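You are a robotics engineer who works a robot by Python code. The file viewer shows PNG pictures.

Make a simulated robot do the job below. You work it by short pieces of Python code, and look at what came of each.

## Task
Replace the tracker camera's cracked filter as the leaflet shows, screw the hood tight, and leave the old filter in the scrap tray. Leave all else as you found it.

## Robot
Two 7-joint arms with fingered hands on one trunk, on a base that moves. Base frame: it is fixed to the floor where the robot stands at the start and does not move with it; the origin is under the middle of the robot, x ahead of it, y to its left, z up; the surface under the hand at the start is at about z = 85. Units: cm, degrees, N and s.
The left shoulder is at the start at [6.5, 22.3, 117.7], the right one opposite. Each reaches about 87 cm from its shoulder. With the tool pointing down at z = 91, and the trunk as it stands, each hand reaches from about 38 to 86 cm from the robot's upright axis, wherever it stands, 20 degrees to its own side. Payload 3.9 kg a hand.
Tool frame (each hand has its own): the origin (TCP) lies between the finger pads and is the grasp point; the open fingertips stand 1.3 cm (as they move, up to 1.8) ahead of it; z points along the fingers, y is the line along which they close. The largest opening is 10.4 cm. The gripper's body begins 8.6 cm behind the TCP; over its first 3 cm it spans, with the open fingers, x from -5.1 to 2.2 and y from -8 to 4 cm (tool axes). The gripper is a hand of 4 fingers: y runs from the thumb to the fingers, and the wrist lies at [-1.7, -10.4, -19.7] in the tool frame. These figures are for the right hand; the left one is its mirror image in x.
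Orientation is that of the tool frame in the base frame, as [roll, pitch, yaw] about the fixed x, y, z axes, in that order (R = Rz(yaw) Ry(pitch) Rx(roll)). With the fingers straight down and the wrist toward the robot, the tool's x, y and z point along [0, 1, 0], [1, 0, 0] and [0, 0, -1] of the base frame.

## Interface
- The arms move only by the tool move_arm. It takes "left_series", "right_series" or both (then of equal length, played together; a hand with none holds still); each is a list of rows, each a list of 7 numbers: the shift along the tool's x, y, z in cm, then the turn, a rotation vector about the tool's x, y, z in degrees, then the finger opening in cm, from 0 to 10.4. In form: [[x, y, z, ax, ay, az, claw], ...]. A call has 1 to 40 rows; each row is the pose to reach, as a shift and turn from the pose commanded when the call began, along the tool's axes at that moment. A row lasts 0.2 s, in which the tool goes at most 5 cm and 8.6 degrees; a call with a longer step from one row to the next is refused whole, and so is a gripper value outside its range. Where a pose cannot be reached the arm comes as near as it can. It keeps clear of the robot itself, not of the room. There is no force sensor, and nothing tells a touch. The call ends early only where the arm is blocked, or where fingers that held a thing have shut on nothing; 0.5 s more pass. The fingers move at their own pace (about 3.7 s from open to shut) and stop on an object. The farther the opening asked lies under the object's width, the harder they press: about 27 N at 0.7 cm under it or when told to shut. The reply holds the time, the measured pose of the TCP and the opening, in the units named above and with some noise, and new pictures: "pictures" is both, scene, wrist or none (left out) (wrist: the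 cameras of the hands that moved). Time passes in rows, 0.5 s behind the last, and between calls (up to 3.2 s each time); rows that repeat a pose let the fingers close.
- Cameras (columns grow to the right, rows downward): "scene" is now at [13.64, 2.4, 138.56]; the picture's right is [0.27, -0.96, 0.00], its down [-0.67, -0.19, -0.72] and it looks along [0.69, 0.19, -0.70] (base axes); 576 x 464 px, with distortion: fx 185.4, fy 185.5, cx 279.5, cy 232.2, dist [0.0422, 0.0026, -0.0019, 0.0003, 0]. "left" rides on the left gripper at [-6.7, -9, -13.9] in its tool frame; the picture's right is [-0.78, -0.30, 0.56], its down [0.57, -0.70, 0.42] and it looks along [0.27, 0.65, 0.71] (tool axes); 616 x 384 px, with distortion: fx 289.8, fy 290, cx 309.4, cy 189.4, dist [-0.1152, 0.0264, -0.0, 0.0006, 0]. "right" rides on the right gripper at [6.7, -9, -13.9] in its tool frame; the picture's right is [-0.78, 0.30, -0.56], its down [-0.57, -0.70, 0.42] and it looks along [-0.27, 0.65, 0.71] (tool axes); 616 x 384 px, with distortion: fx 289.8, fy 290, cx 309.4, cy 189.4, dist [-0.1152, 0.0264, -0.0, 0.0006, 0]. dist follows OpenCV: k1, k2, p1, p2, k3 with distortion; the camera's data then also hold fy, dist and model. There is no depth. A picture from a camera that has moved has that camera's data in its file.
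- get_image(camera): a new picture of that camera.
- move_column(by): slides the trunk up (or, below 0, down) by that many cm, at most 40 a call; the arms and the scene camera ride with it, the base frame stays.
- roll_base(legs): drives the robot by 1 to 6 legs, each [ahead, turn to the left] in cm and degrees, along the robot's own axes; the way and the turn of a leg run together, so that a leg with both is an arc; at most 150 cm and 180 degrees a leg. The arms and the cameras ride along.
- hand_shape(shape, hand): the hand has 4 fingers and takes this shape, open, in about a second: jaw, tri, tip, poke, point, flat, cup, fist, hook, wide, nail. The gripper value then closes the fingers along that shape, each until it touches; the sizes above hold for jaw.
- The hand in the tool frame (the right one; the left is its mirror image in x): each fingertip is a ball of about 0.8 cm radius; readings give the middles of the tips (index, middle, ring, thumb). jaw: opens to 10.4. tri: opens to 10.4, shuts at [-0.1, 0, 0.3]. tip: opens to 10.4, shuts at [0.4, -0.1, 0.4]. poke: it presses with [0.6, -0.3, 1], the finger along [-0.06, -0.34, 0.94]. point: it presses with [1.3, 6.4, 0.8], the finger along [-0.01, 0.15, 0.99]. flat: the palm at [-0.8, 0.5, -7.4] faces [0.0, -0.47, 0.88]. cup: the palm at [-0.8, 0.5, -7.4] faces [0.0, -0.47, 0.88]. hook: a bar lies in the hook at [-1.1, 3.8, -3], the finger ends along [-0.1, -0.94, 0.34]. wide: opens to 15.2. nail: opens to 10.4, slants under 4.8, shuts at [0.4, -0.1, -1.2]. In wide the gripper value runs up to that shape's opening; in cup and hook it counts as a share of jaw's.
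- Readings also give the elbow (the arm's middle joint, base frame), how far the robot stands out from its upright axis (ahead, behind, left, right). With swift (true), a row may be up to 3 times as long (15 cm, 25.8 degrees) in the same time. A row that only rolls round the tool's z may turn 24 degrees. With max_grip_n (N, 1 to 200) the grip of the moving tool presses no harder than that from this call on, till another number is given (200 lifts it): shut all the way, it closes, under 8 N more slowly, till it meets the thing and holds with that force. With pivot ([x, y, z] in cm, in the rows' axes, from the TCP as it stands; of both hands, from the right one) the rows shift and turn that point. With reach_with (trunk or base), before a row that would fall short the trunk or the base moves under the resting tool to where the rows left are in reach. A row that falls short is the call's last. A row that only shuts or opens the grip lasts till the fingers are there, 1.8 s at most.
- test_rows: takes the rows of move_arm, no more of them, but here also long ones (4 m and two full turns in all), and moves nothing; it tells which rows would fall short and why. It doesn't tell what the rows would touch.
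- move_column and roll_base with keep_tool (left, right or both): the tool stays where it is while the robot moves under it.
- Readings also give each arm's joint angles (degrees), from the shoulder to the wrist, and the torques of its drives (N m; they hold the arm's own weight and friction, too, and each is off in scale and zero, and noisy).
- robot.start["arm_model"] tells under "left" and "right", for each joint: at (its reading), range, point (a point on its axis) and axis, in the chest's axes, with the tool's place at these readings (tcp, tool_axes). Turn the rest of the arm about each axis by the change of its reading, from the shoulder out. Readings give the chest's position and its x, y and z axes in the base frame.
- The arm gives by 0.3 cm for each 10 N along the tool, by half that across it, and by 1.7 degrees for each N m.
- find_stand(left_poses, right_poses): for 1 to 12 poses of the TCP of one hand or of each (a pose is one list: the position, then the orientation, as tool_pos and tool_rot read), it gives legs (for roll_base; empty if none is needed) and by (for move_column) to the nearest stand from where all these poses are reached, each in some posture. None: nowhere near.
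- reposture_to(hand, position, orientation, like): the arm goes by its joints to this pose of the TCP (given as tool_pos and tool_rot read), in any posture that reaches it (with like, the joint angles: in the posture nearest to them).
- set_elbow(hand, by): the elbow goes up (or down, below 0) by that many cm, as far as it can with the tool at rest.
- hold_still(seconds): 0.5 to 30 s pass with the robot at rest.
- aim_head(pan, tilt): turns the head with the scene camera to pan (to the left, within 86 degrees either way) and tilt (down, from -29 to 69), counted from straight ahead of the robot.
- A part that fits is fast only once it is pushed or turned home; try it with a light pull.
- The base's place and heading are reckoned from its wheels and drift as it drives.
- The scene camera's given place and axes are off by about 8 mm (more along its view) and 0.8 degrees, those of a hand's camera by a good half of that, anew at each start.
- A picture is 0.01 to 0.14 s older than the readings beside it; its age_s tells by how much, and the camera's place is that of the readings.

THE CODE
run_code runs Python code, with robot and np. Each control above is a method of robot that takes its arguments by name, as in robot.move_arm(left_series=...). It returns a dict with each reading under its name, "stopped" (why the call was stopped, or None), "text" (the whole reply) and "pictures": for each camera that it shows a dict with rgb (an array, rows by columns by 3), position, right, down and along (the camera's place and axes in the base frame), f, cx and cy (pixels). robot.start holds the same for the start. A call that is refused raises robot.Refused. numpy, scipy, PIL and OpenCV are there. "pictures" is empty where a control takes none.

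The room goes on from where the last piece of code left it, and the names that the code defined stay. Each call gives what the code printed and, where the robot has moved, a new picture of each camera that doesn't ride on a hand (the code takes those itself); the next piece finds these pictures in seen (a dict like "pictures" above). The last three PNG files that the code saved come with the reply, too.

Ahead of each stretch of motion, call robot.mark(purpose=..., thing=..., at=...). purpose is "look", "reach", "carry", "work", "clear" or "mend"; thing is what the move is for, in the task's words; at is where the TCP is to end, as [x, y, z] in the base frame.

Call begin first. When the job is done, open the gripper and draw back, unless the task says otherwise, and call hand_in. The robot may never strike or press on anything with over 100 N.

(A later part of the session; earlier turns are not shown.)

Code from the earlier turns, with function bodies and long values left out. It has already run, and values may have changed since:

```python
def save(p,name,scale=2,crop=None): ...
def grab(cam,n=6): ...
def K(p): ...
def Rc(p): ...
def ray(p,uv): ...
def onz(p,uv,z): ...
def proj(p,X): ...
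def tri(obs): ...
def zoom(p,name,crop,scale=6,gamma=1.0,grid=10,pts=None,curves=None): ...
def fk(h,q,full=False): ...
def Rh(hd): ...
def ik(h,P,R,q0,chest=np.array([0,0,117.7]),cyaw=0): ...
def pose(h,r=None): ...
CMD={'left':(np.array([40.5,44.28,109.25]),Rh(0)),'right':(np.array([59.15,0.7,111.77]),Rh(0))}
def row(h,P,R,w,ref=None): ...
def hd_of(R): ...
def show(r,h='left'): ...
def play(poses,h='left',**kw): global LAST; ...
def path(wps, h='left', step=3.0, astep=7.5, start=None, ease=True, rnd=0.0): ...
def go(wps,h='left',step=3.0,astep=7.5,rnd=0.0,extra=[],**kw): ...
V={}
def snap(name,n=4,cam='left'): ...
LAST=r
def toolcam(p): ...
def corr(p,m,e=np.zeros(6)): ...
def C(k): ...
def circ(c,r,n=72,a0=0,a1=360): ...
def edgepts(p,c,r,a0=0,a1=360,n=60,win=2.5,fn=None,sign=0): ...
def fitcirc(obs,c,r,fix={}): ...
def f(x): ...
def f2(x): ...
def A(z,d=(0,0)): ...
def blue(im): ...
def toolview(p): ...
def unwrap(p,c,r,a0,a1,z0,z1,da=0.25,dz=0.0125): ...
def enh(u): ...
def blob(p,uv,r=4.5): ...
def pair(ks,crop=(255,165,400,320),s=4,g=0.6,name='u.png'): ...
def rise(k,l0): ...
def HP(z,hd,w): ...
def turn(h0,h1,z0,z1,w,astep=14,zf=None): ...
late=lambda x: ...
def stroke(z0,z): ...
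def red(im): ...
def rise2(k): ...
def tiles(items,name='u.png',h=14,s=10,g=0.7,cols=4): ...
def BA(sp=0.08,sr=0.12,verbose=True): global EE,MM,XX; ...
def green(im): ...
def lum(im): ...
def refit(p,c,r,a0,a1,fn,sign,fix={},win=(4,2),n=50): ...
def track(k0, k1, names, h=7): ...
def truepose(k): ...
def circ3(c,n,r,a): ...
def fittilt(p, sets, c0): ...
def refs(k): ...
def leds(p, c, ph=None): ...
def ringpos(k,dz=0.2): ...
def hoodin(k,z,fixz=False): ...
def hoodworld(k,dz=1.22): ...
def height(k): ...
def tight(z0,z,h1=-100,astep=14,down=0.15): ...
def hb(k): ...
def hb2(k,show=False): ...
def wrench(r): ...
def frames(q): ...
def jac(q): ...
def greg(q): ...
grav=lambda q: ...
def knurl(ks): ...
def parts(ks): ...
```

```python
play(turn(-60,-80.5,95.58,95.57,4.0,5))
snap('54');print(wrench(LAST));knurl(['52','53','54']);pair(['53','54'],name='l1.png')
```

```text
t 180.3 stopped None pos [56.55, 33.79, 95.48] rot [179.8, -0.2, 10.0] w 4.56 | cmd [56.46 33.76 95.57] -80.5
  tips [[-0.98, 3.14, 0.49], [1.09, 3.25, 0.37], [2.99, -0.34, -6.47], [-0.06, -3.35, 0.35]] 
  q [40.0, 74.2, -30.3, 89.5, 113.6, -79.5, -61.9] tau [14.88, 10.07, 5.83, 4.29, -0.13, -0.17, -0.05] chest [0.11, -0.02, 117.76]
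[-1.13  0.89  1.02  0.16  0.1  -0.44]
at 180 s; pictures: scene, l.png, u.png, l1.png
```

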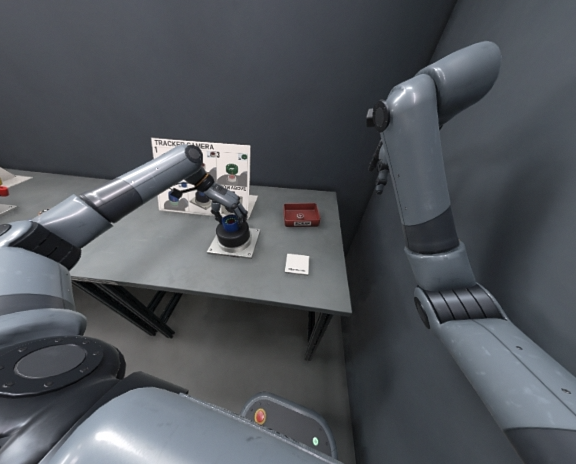

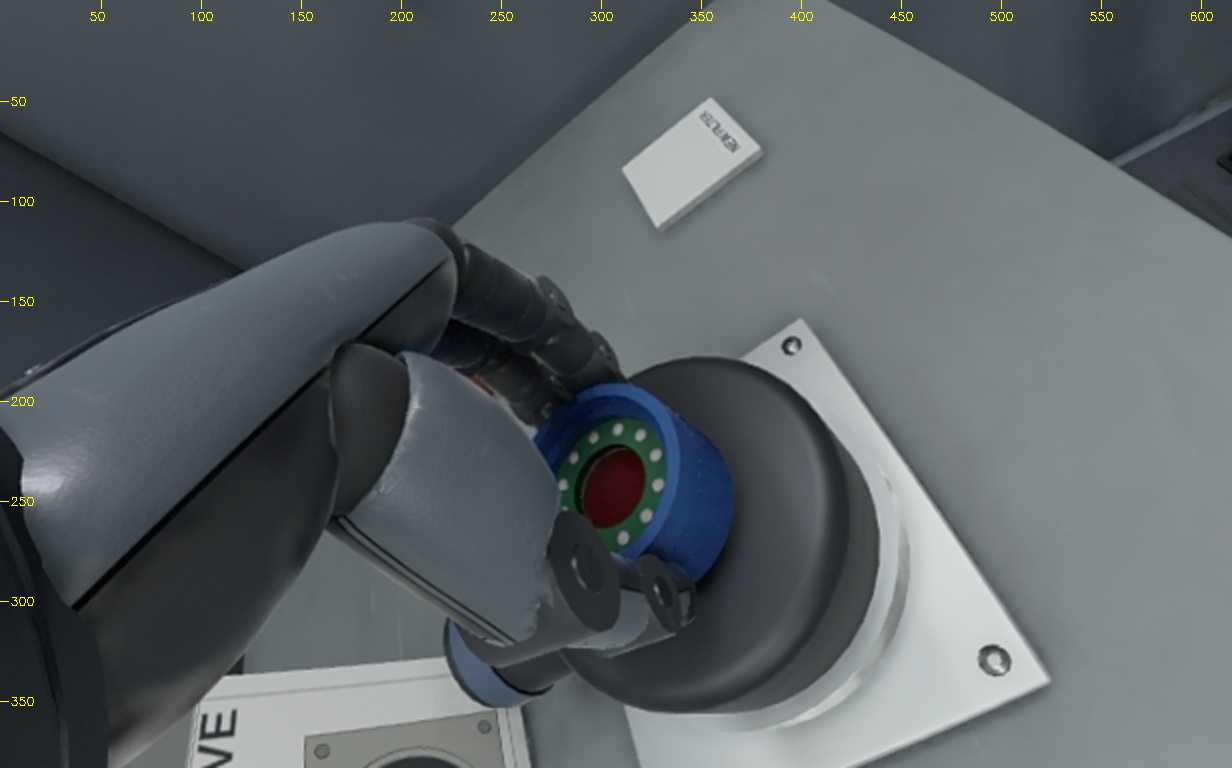

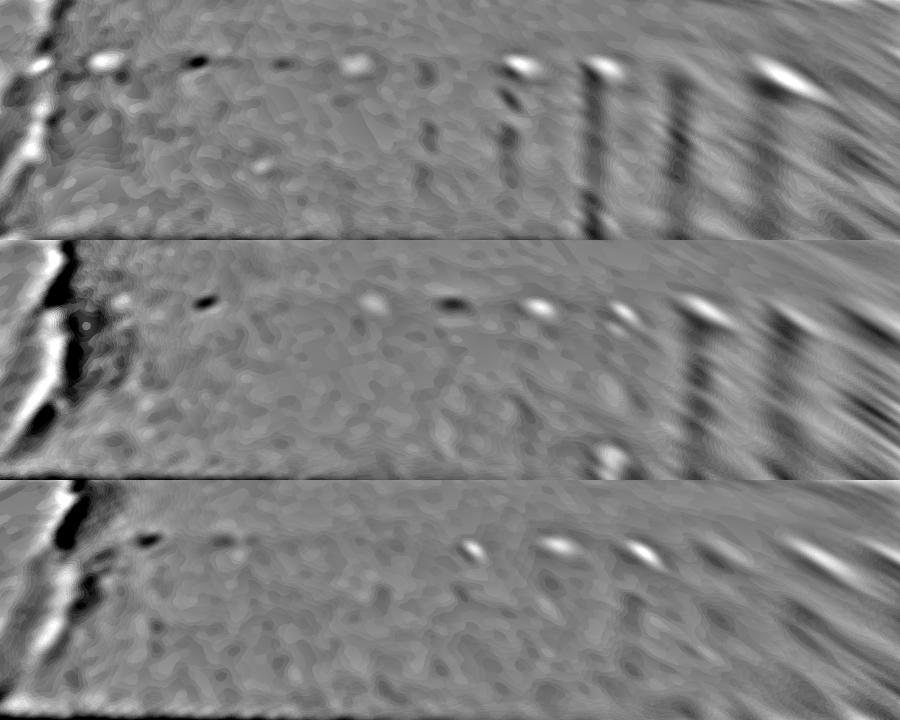

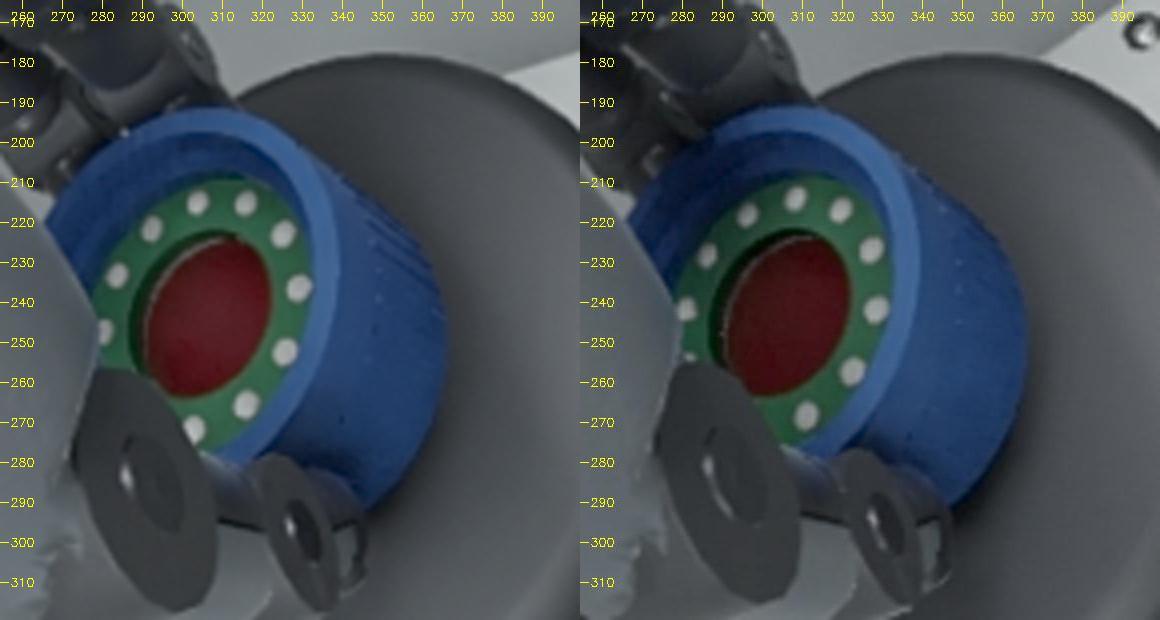

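```python
play(turn(-80.5,-92.8,95.57,95.57,4.0,4))
snap('55');print(wrench(LAST));knurl(['53','54','55']);pair(['54','55'],name='l1.png');height('55');hb2('55')
```

```text
t 181.6 stopped None pos [56.62, 33.85, 95.47] rot [179.6, 0.0, -1.9] w 4.53 | cmd [56.46 33.79 95.57] -92.8
  tips [[-0.98, 3.14, 0.49], [1.09, 3.25, 0.37], [2.99, -0.34, -6.47], [-0.27, -3.3, 0.27]] 
  q [44.1, 69.7, -31.2, 83.3, 114.0, -88.8, -72.6] tau [16.14, 9.41, 5.82, 4.75, 0.02, -0.37, -0.3] chest [0.08, -0.06, 117.76]
[-0.28  0.84  1.5   0.13  0.15 -0.8 ]
55 body [ 0.    0.15 -3.    5.95] 0.008 rim/bottom [np.float64(1.234), 0.022, np.float64(-1.983), 0.005]
   leds 8 [0.17 0.18 0.2  1.75] 0.005 [np.float64(1.044), 0.008, np.float64(-2.259), 0.012]
55 body [0.01 0.15] top-body [0.03 0.02] bot-body [0.05 0.03] tilt [ 0.53 -0.41] 0.012 0.009
at 182 s; pictures: scene, l.png, u.png, l1.png
```

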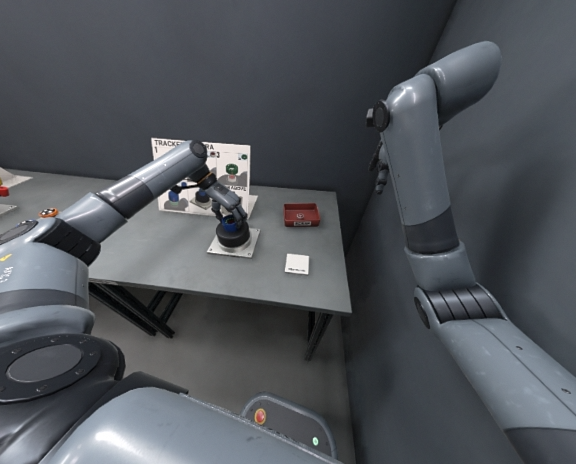

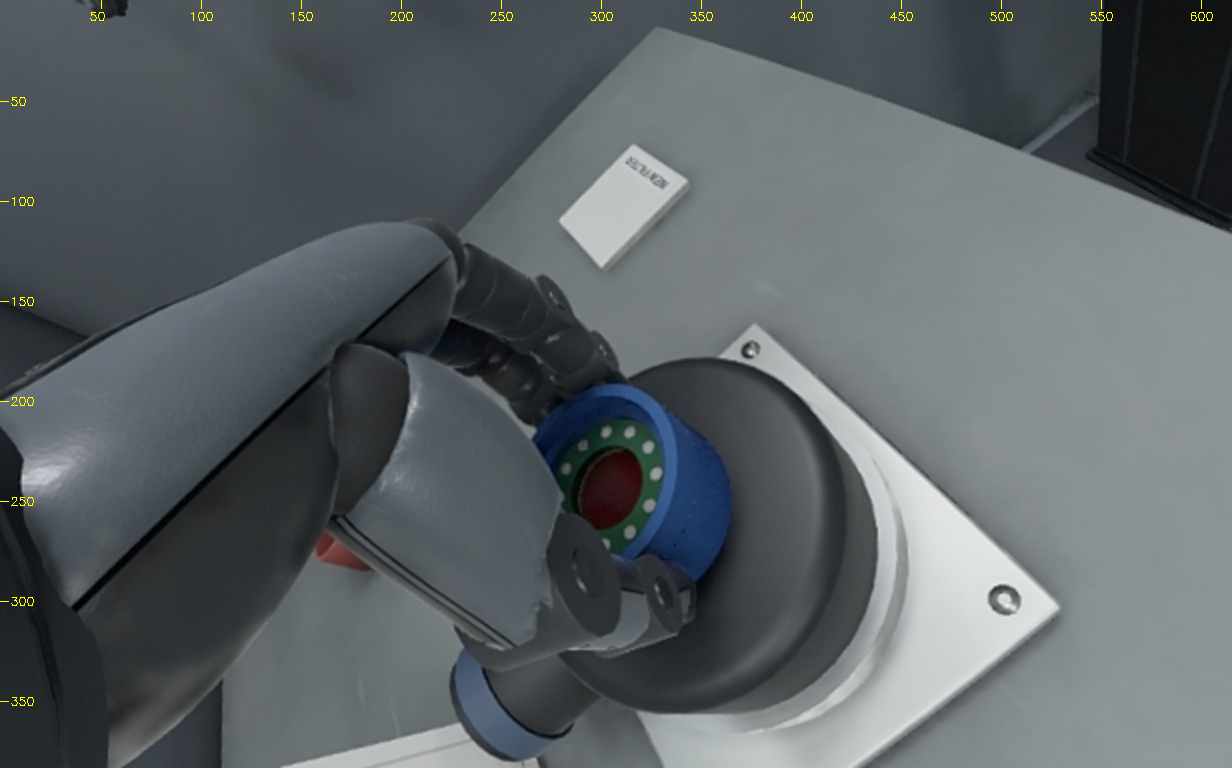

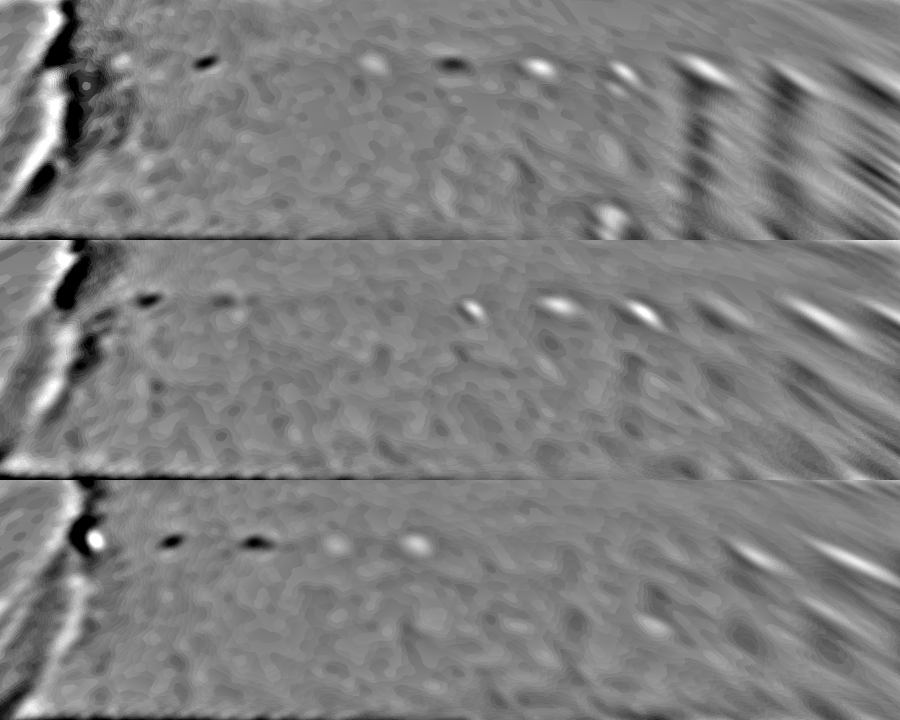

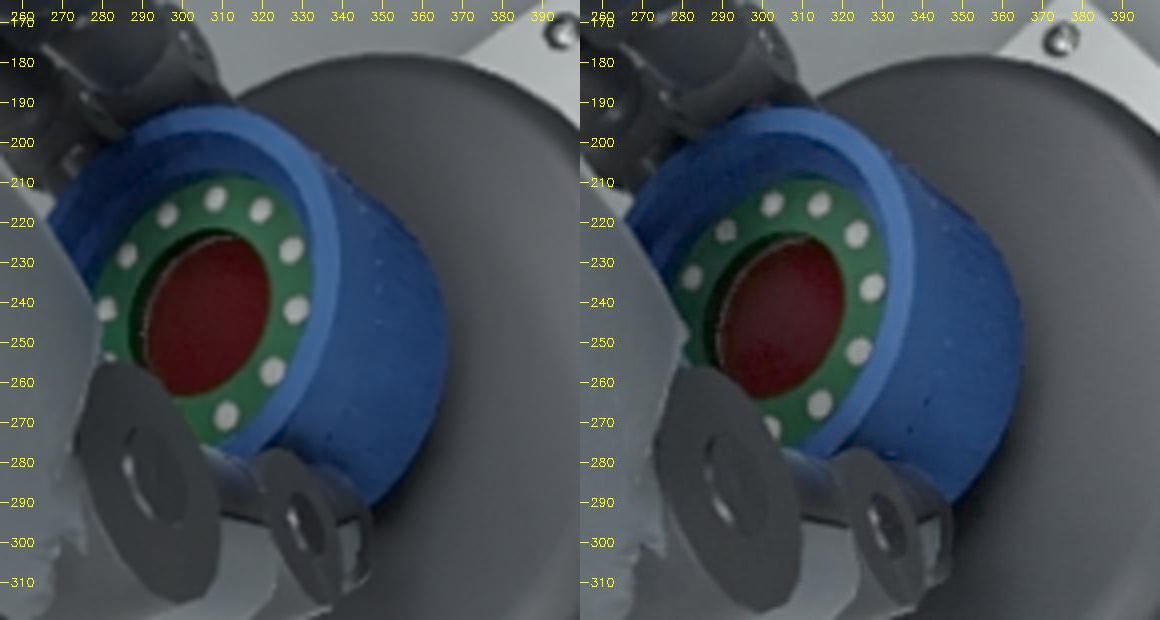

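```python
play(turn(-92.8,-99,95.57,95.57,4.0,3))
snap('56');print(wrench(LAST));knurl(['54','55','56']);pair(['3','56'],name='l1.png');height('56');hb2('56')
```

```text
t 182.6 stopped None pos [56.41, 33.78, 95.43] rot [179.7, 0.1, -7.7] w 4.54 | cmd [56.46 33.8  95.57] -99.0
  tips [[-0.98, 3.14, 0.49], [1.09, 3.25, 0.37], [2.99, -0.34, -6.47], [-0.27, -3.3, 0.27]] 
  q [46.1, 67.6, -32.0, 80.4, 113.6, -93.3, -77.2] tau [15.8, 9.26, 5.65, 4.76, -0.07, -0.48, -0.4] chest [0.21, -0.03, 117.67]
[-0.36  1.51  0.7   0.03  0.08 -0.86]
56 body [ 0.    0.26 -3.    5.95] 0.011 rim/bottom [np.float64(1.246), 0.024, np.float64(-1.995), 0.01]
   leds 7 [0.17 0.29 0.2  1.75] 0.009 [np.float64(1.06), 0.008, np.float64(-2.253), 0.012]
56 body [0.01 0.25] top-body [ 0.03 -0.  ] bot-body [0.06 0.02] tilt [ 0.36 -0.62] 0.013 0.009
at 183 s; pictures: scene, l.png, u.png, l1.png
```

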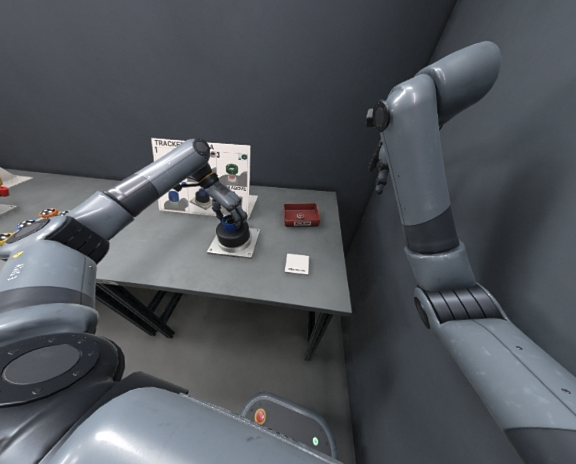

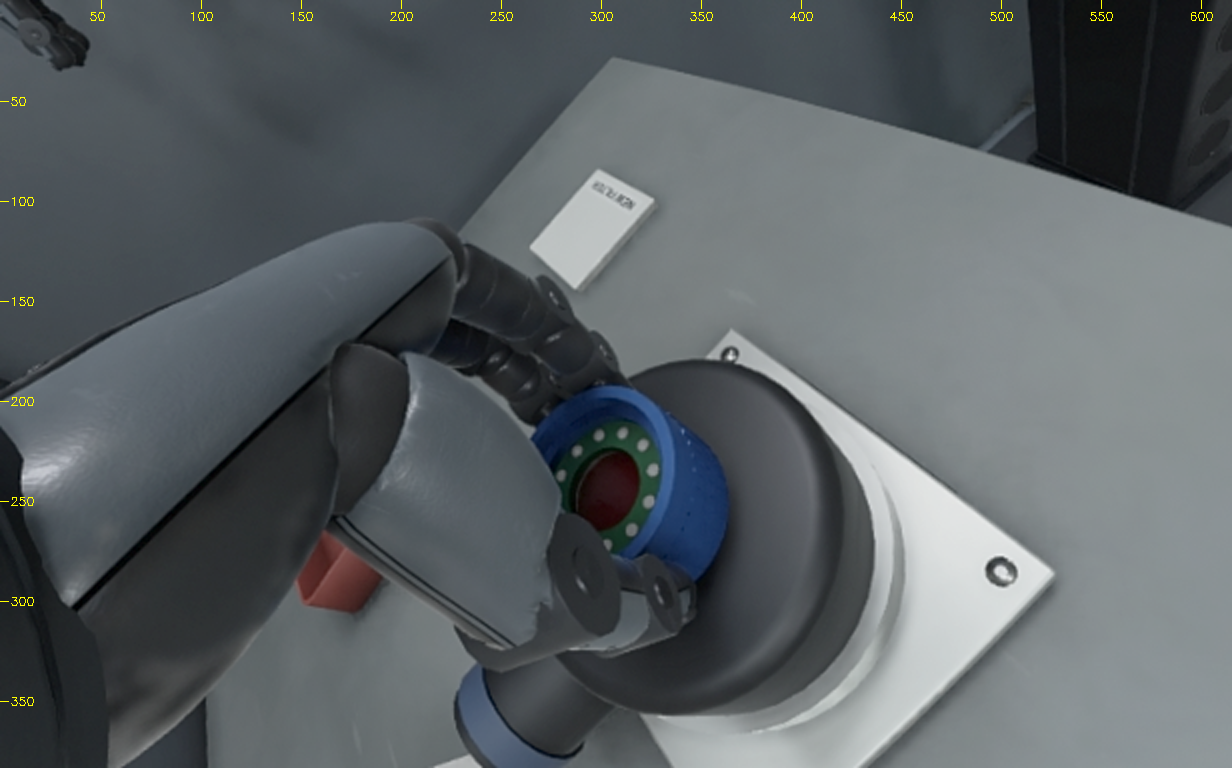

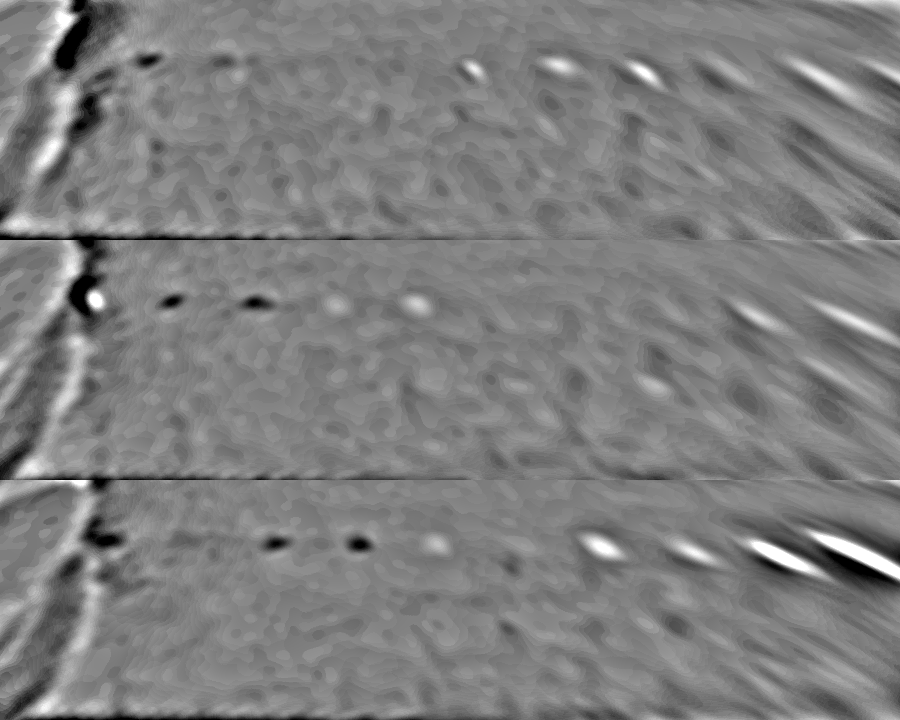

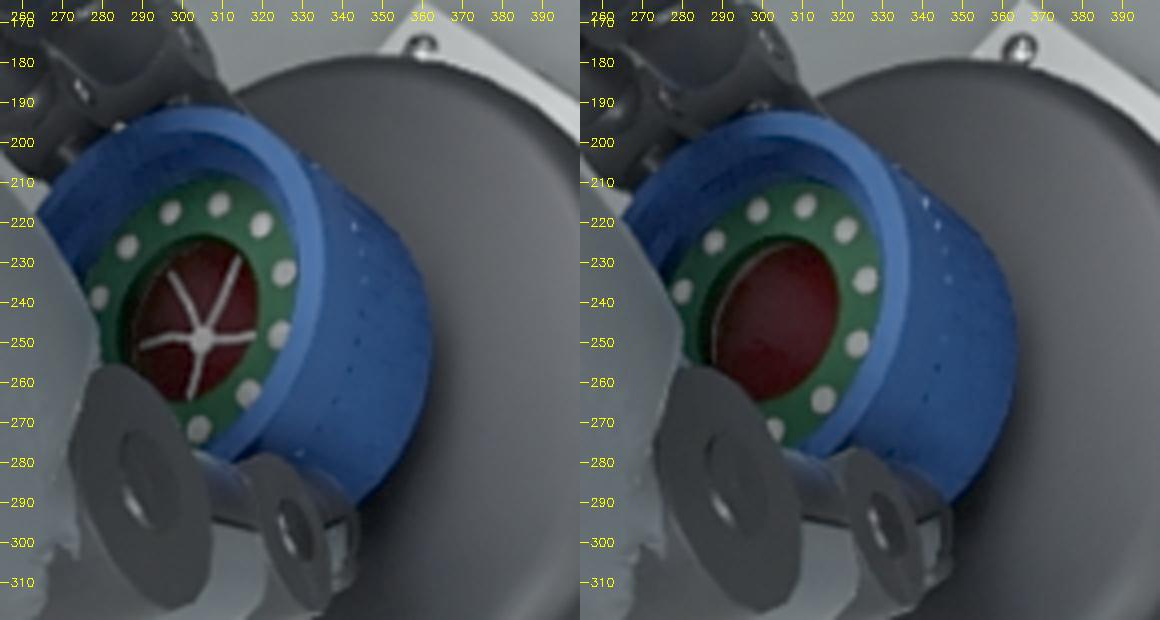

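```python
play(turn(-99,-106,95.57,95.57,4.0,3))
snap('57');print(wrench(LAST));knurl(['55','56','57']);pair(['56','57'],name='l1.png');hb2('57')
```

```text
t 183.9 stopped None pos [56.36, 33.82, 95.43] rot [179.8, -0.1, -14.6] w 4.55 | cmd [56.47 33.82 95.57] -106.0
  tips [[-0.98, 3.14, 0.49], [1.09, 3.25, 0.37], [2.99, -0.34, -6.47], [-0.27, -3.3, 0.27]] 
  q [48.4, 65.4, -32.9, 77.4, 112.9, -98.1, -83.1] tau [17.21, 9.4, 5.66, 4.96, -0.5, -0.1, -0.66] chest [0.16, -0.02, 117.67]
[ 2.78  2.2   0.75  0.14  0.06 -1.05]
57 body [0.03 0.31] top-body [0.01 0.01] bot-body [0.05 0.03] tilt [ 0.32 -0.62] 0.012 0.007
at 184 s; pictures: scene, l.png, u.png, l1.png
```

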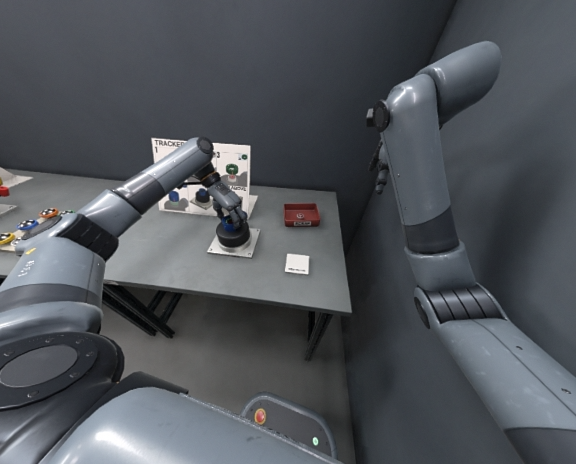

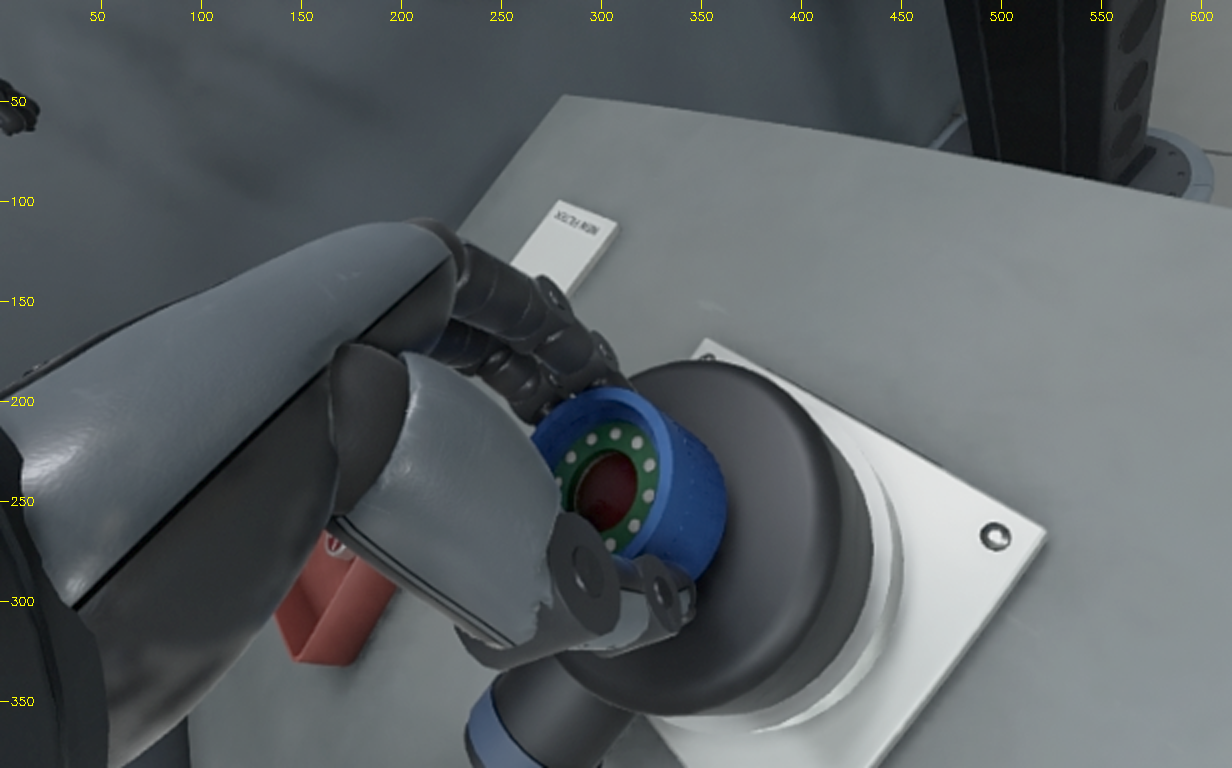

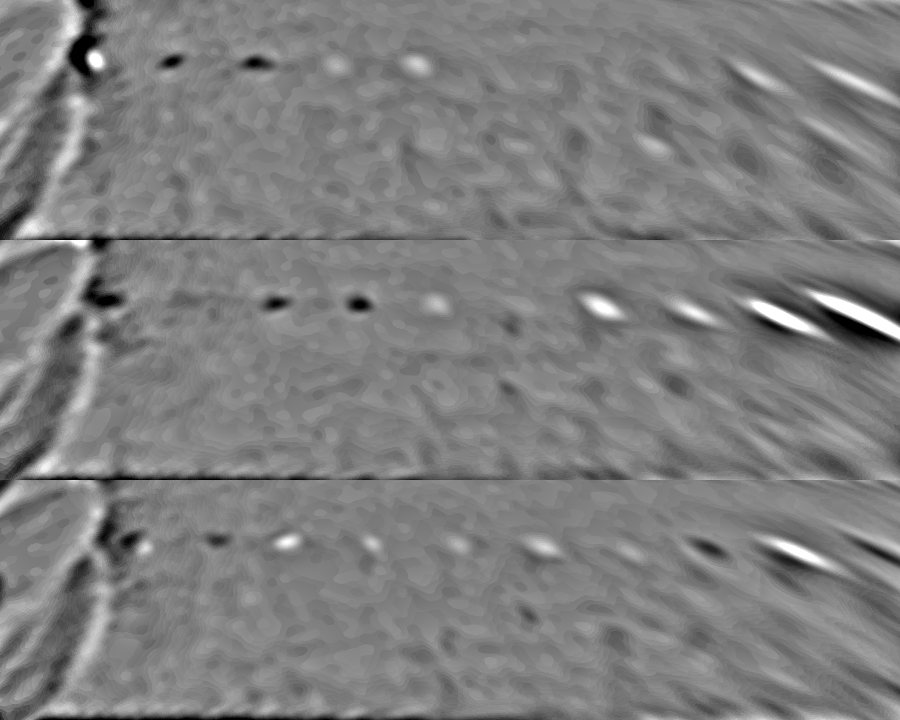

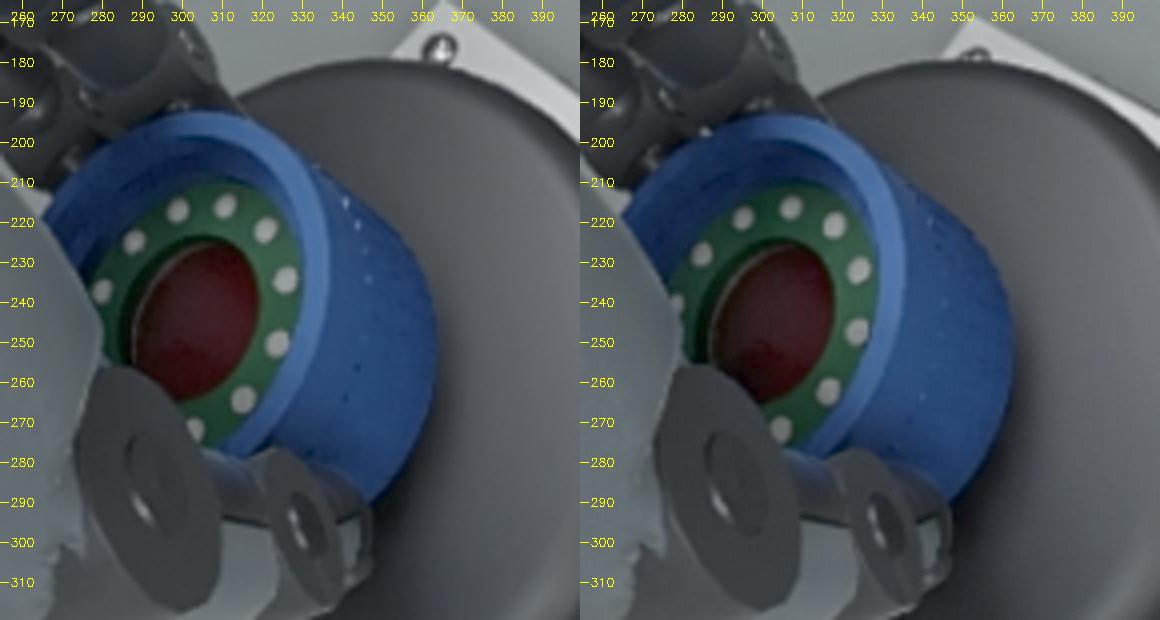

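```python
robot.mark(purpose='clear',thing='hood',at=[43,43,109])
P=CMD['left'][0].copy()
st=(P,Rh(-106),7.2)
ps=[st]+path([(P+[0,0,5],-104,8.0),((43,43,109),-20,10.4)],step=2.8,astep=7.5,rnd=1.5,start=st)
t=robot.test_rows(left_series=[row('left',*p) for p in ps])['text'];print(t)
if t.startswith('every'):
    play(ps);snap('58')
    p=C('58');u,v=proj(p,[56.53,33.76,95.5])[0].astype(int)
    zoom(V['58'],'l1.png',(u-60,v-55,u+60,v+55),9,0.7)
    print('card',onz(p,proj(p,XX['cardFL'])[0],85.7));parts(['58']);parts(['1'])
```

```text
every row is in reach
left fingertips at the last pose, as now bent (base frame): [[45.7, 41.0, 108.5], [46.4, 43.0, 108.5], [43.7, 46.0, 115.4], [39.8, 44.0, 108.6]]
t 188.2 stopped None pos [43.06, 43.14, 108.86] rot [179.8, 0.0, 69.9] w 10.0 | cmd [ 43.  43. 109.] -20.0
  tips [[-1.24, 5.73, 0.33], [1.07, 6.06, 0.38], [2.94, -0.63, -5.46], [-0.06, -5.98, 0.11]] 
  q [35.8, 143.8, -42.3, 124.2, 150.1, -38.1, -28.8] tau [6.06, 7.62, 4.04, -6.16, -0.38, 0.71, 0.18] chest [0.18, 0.02, 117.64]
card [55.98 12.46 85.7 ]
58 led [56.54 33.77] hood [56.52 33.9 ] glass [56.61 33.8 ]
LED (array([56.54, 33.76, 95.85,  1.75]), 0.0) hood (array([56.74, 33.82, 96.57,  2.92]), 0.013) glass (array([59.31, 33.17, 92.55,  1.27]), 0.011)
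1 led [56.53 33.78] hood [56.6  33.75] glass [56.69 33.73]
LED (array([56.62, 33.74, 95.74,  1.75]), 0.002) hood (array([56.69, 33.7 , 96.67,  2.92]), 0.008) glass (array([57.01, 33.63, 95.  ,  1.27]), 0.017)
at 188 s; pictures: scene, l.png, l1.png
```

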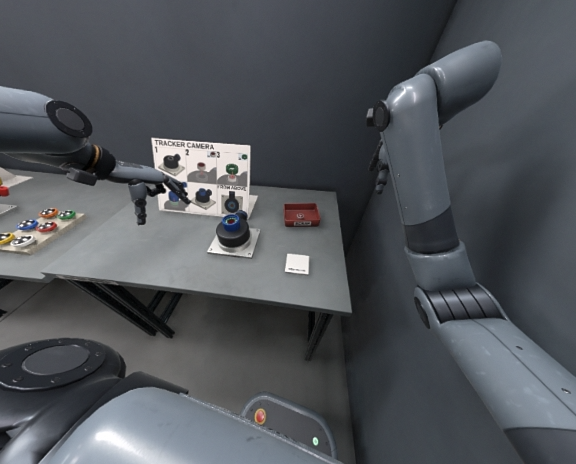

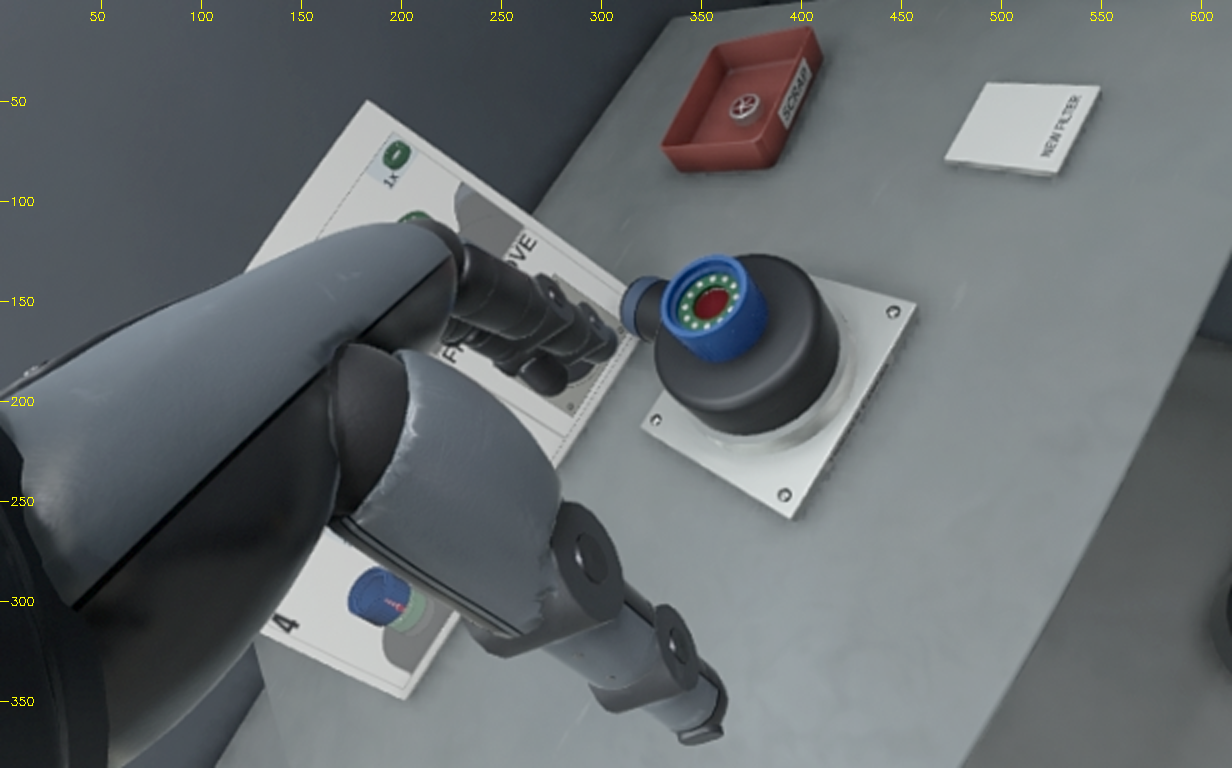

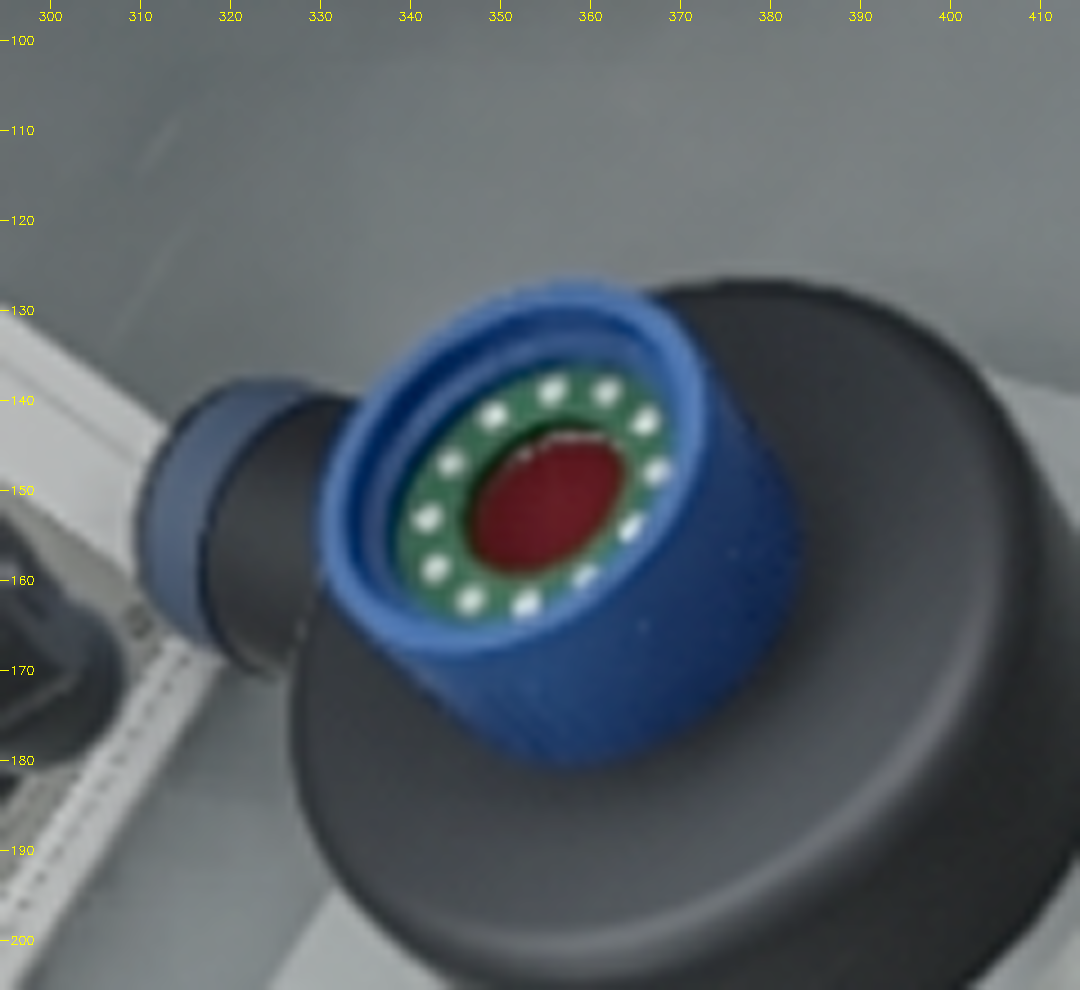

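Request:
hand_in()

```text
Handed in.
```

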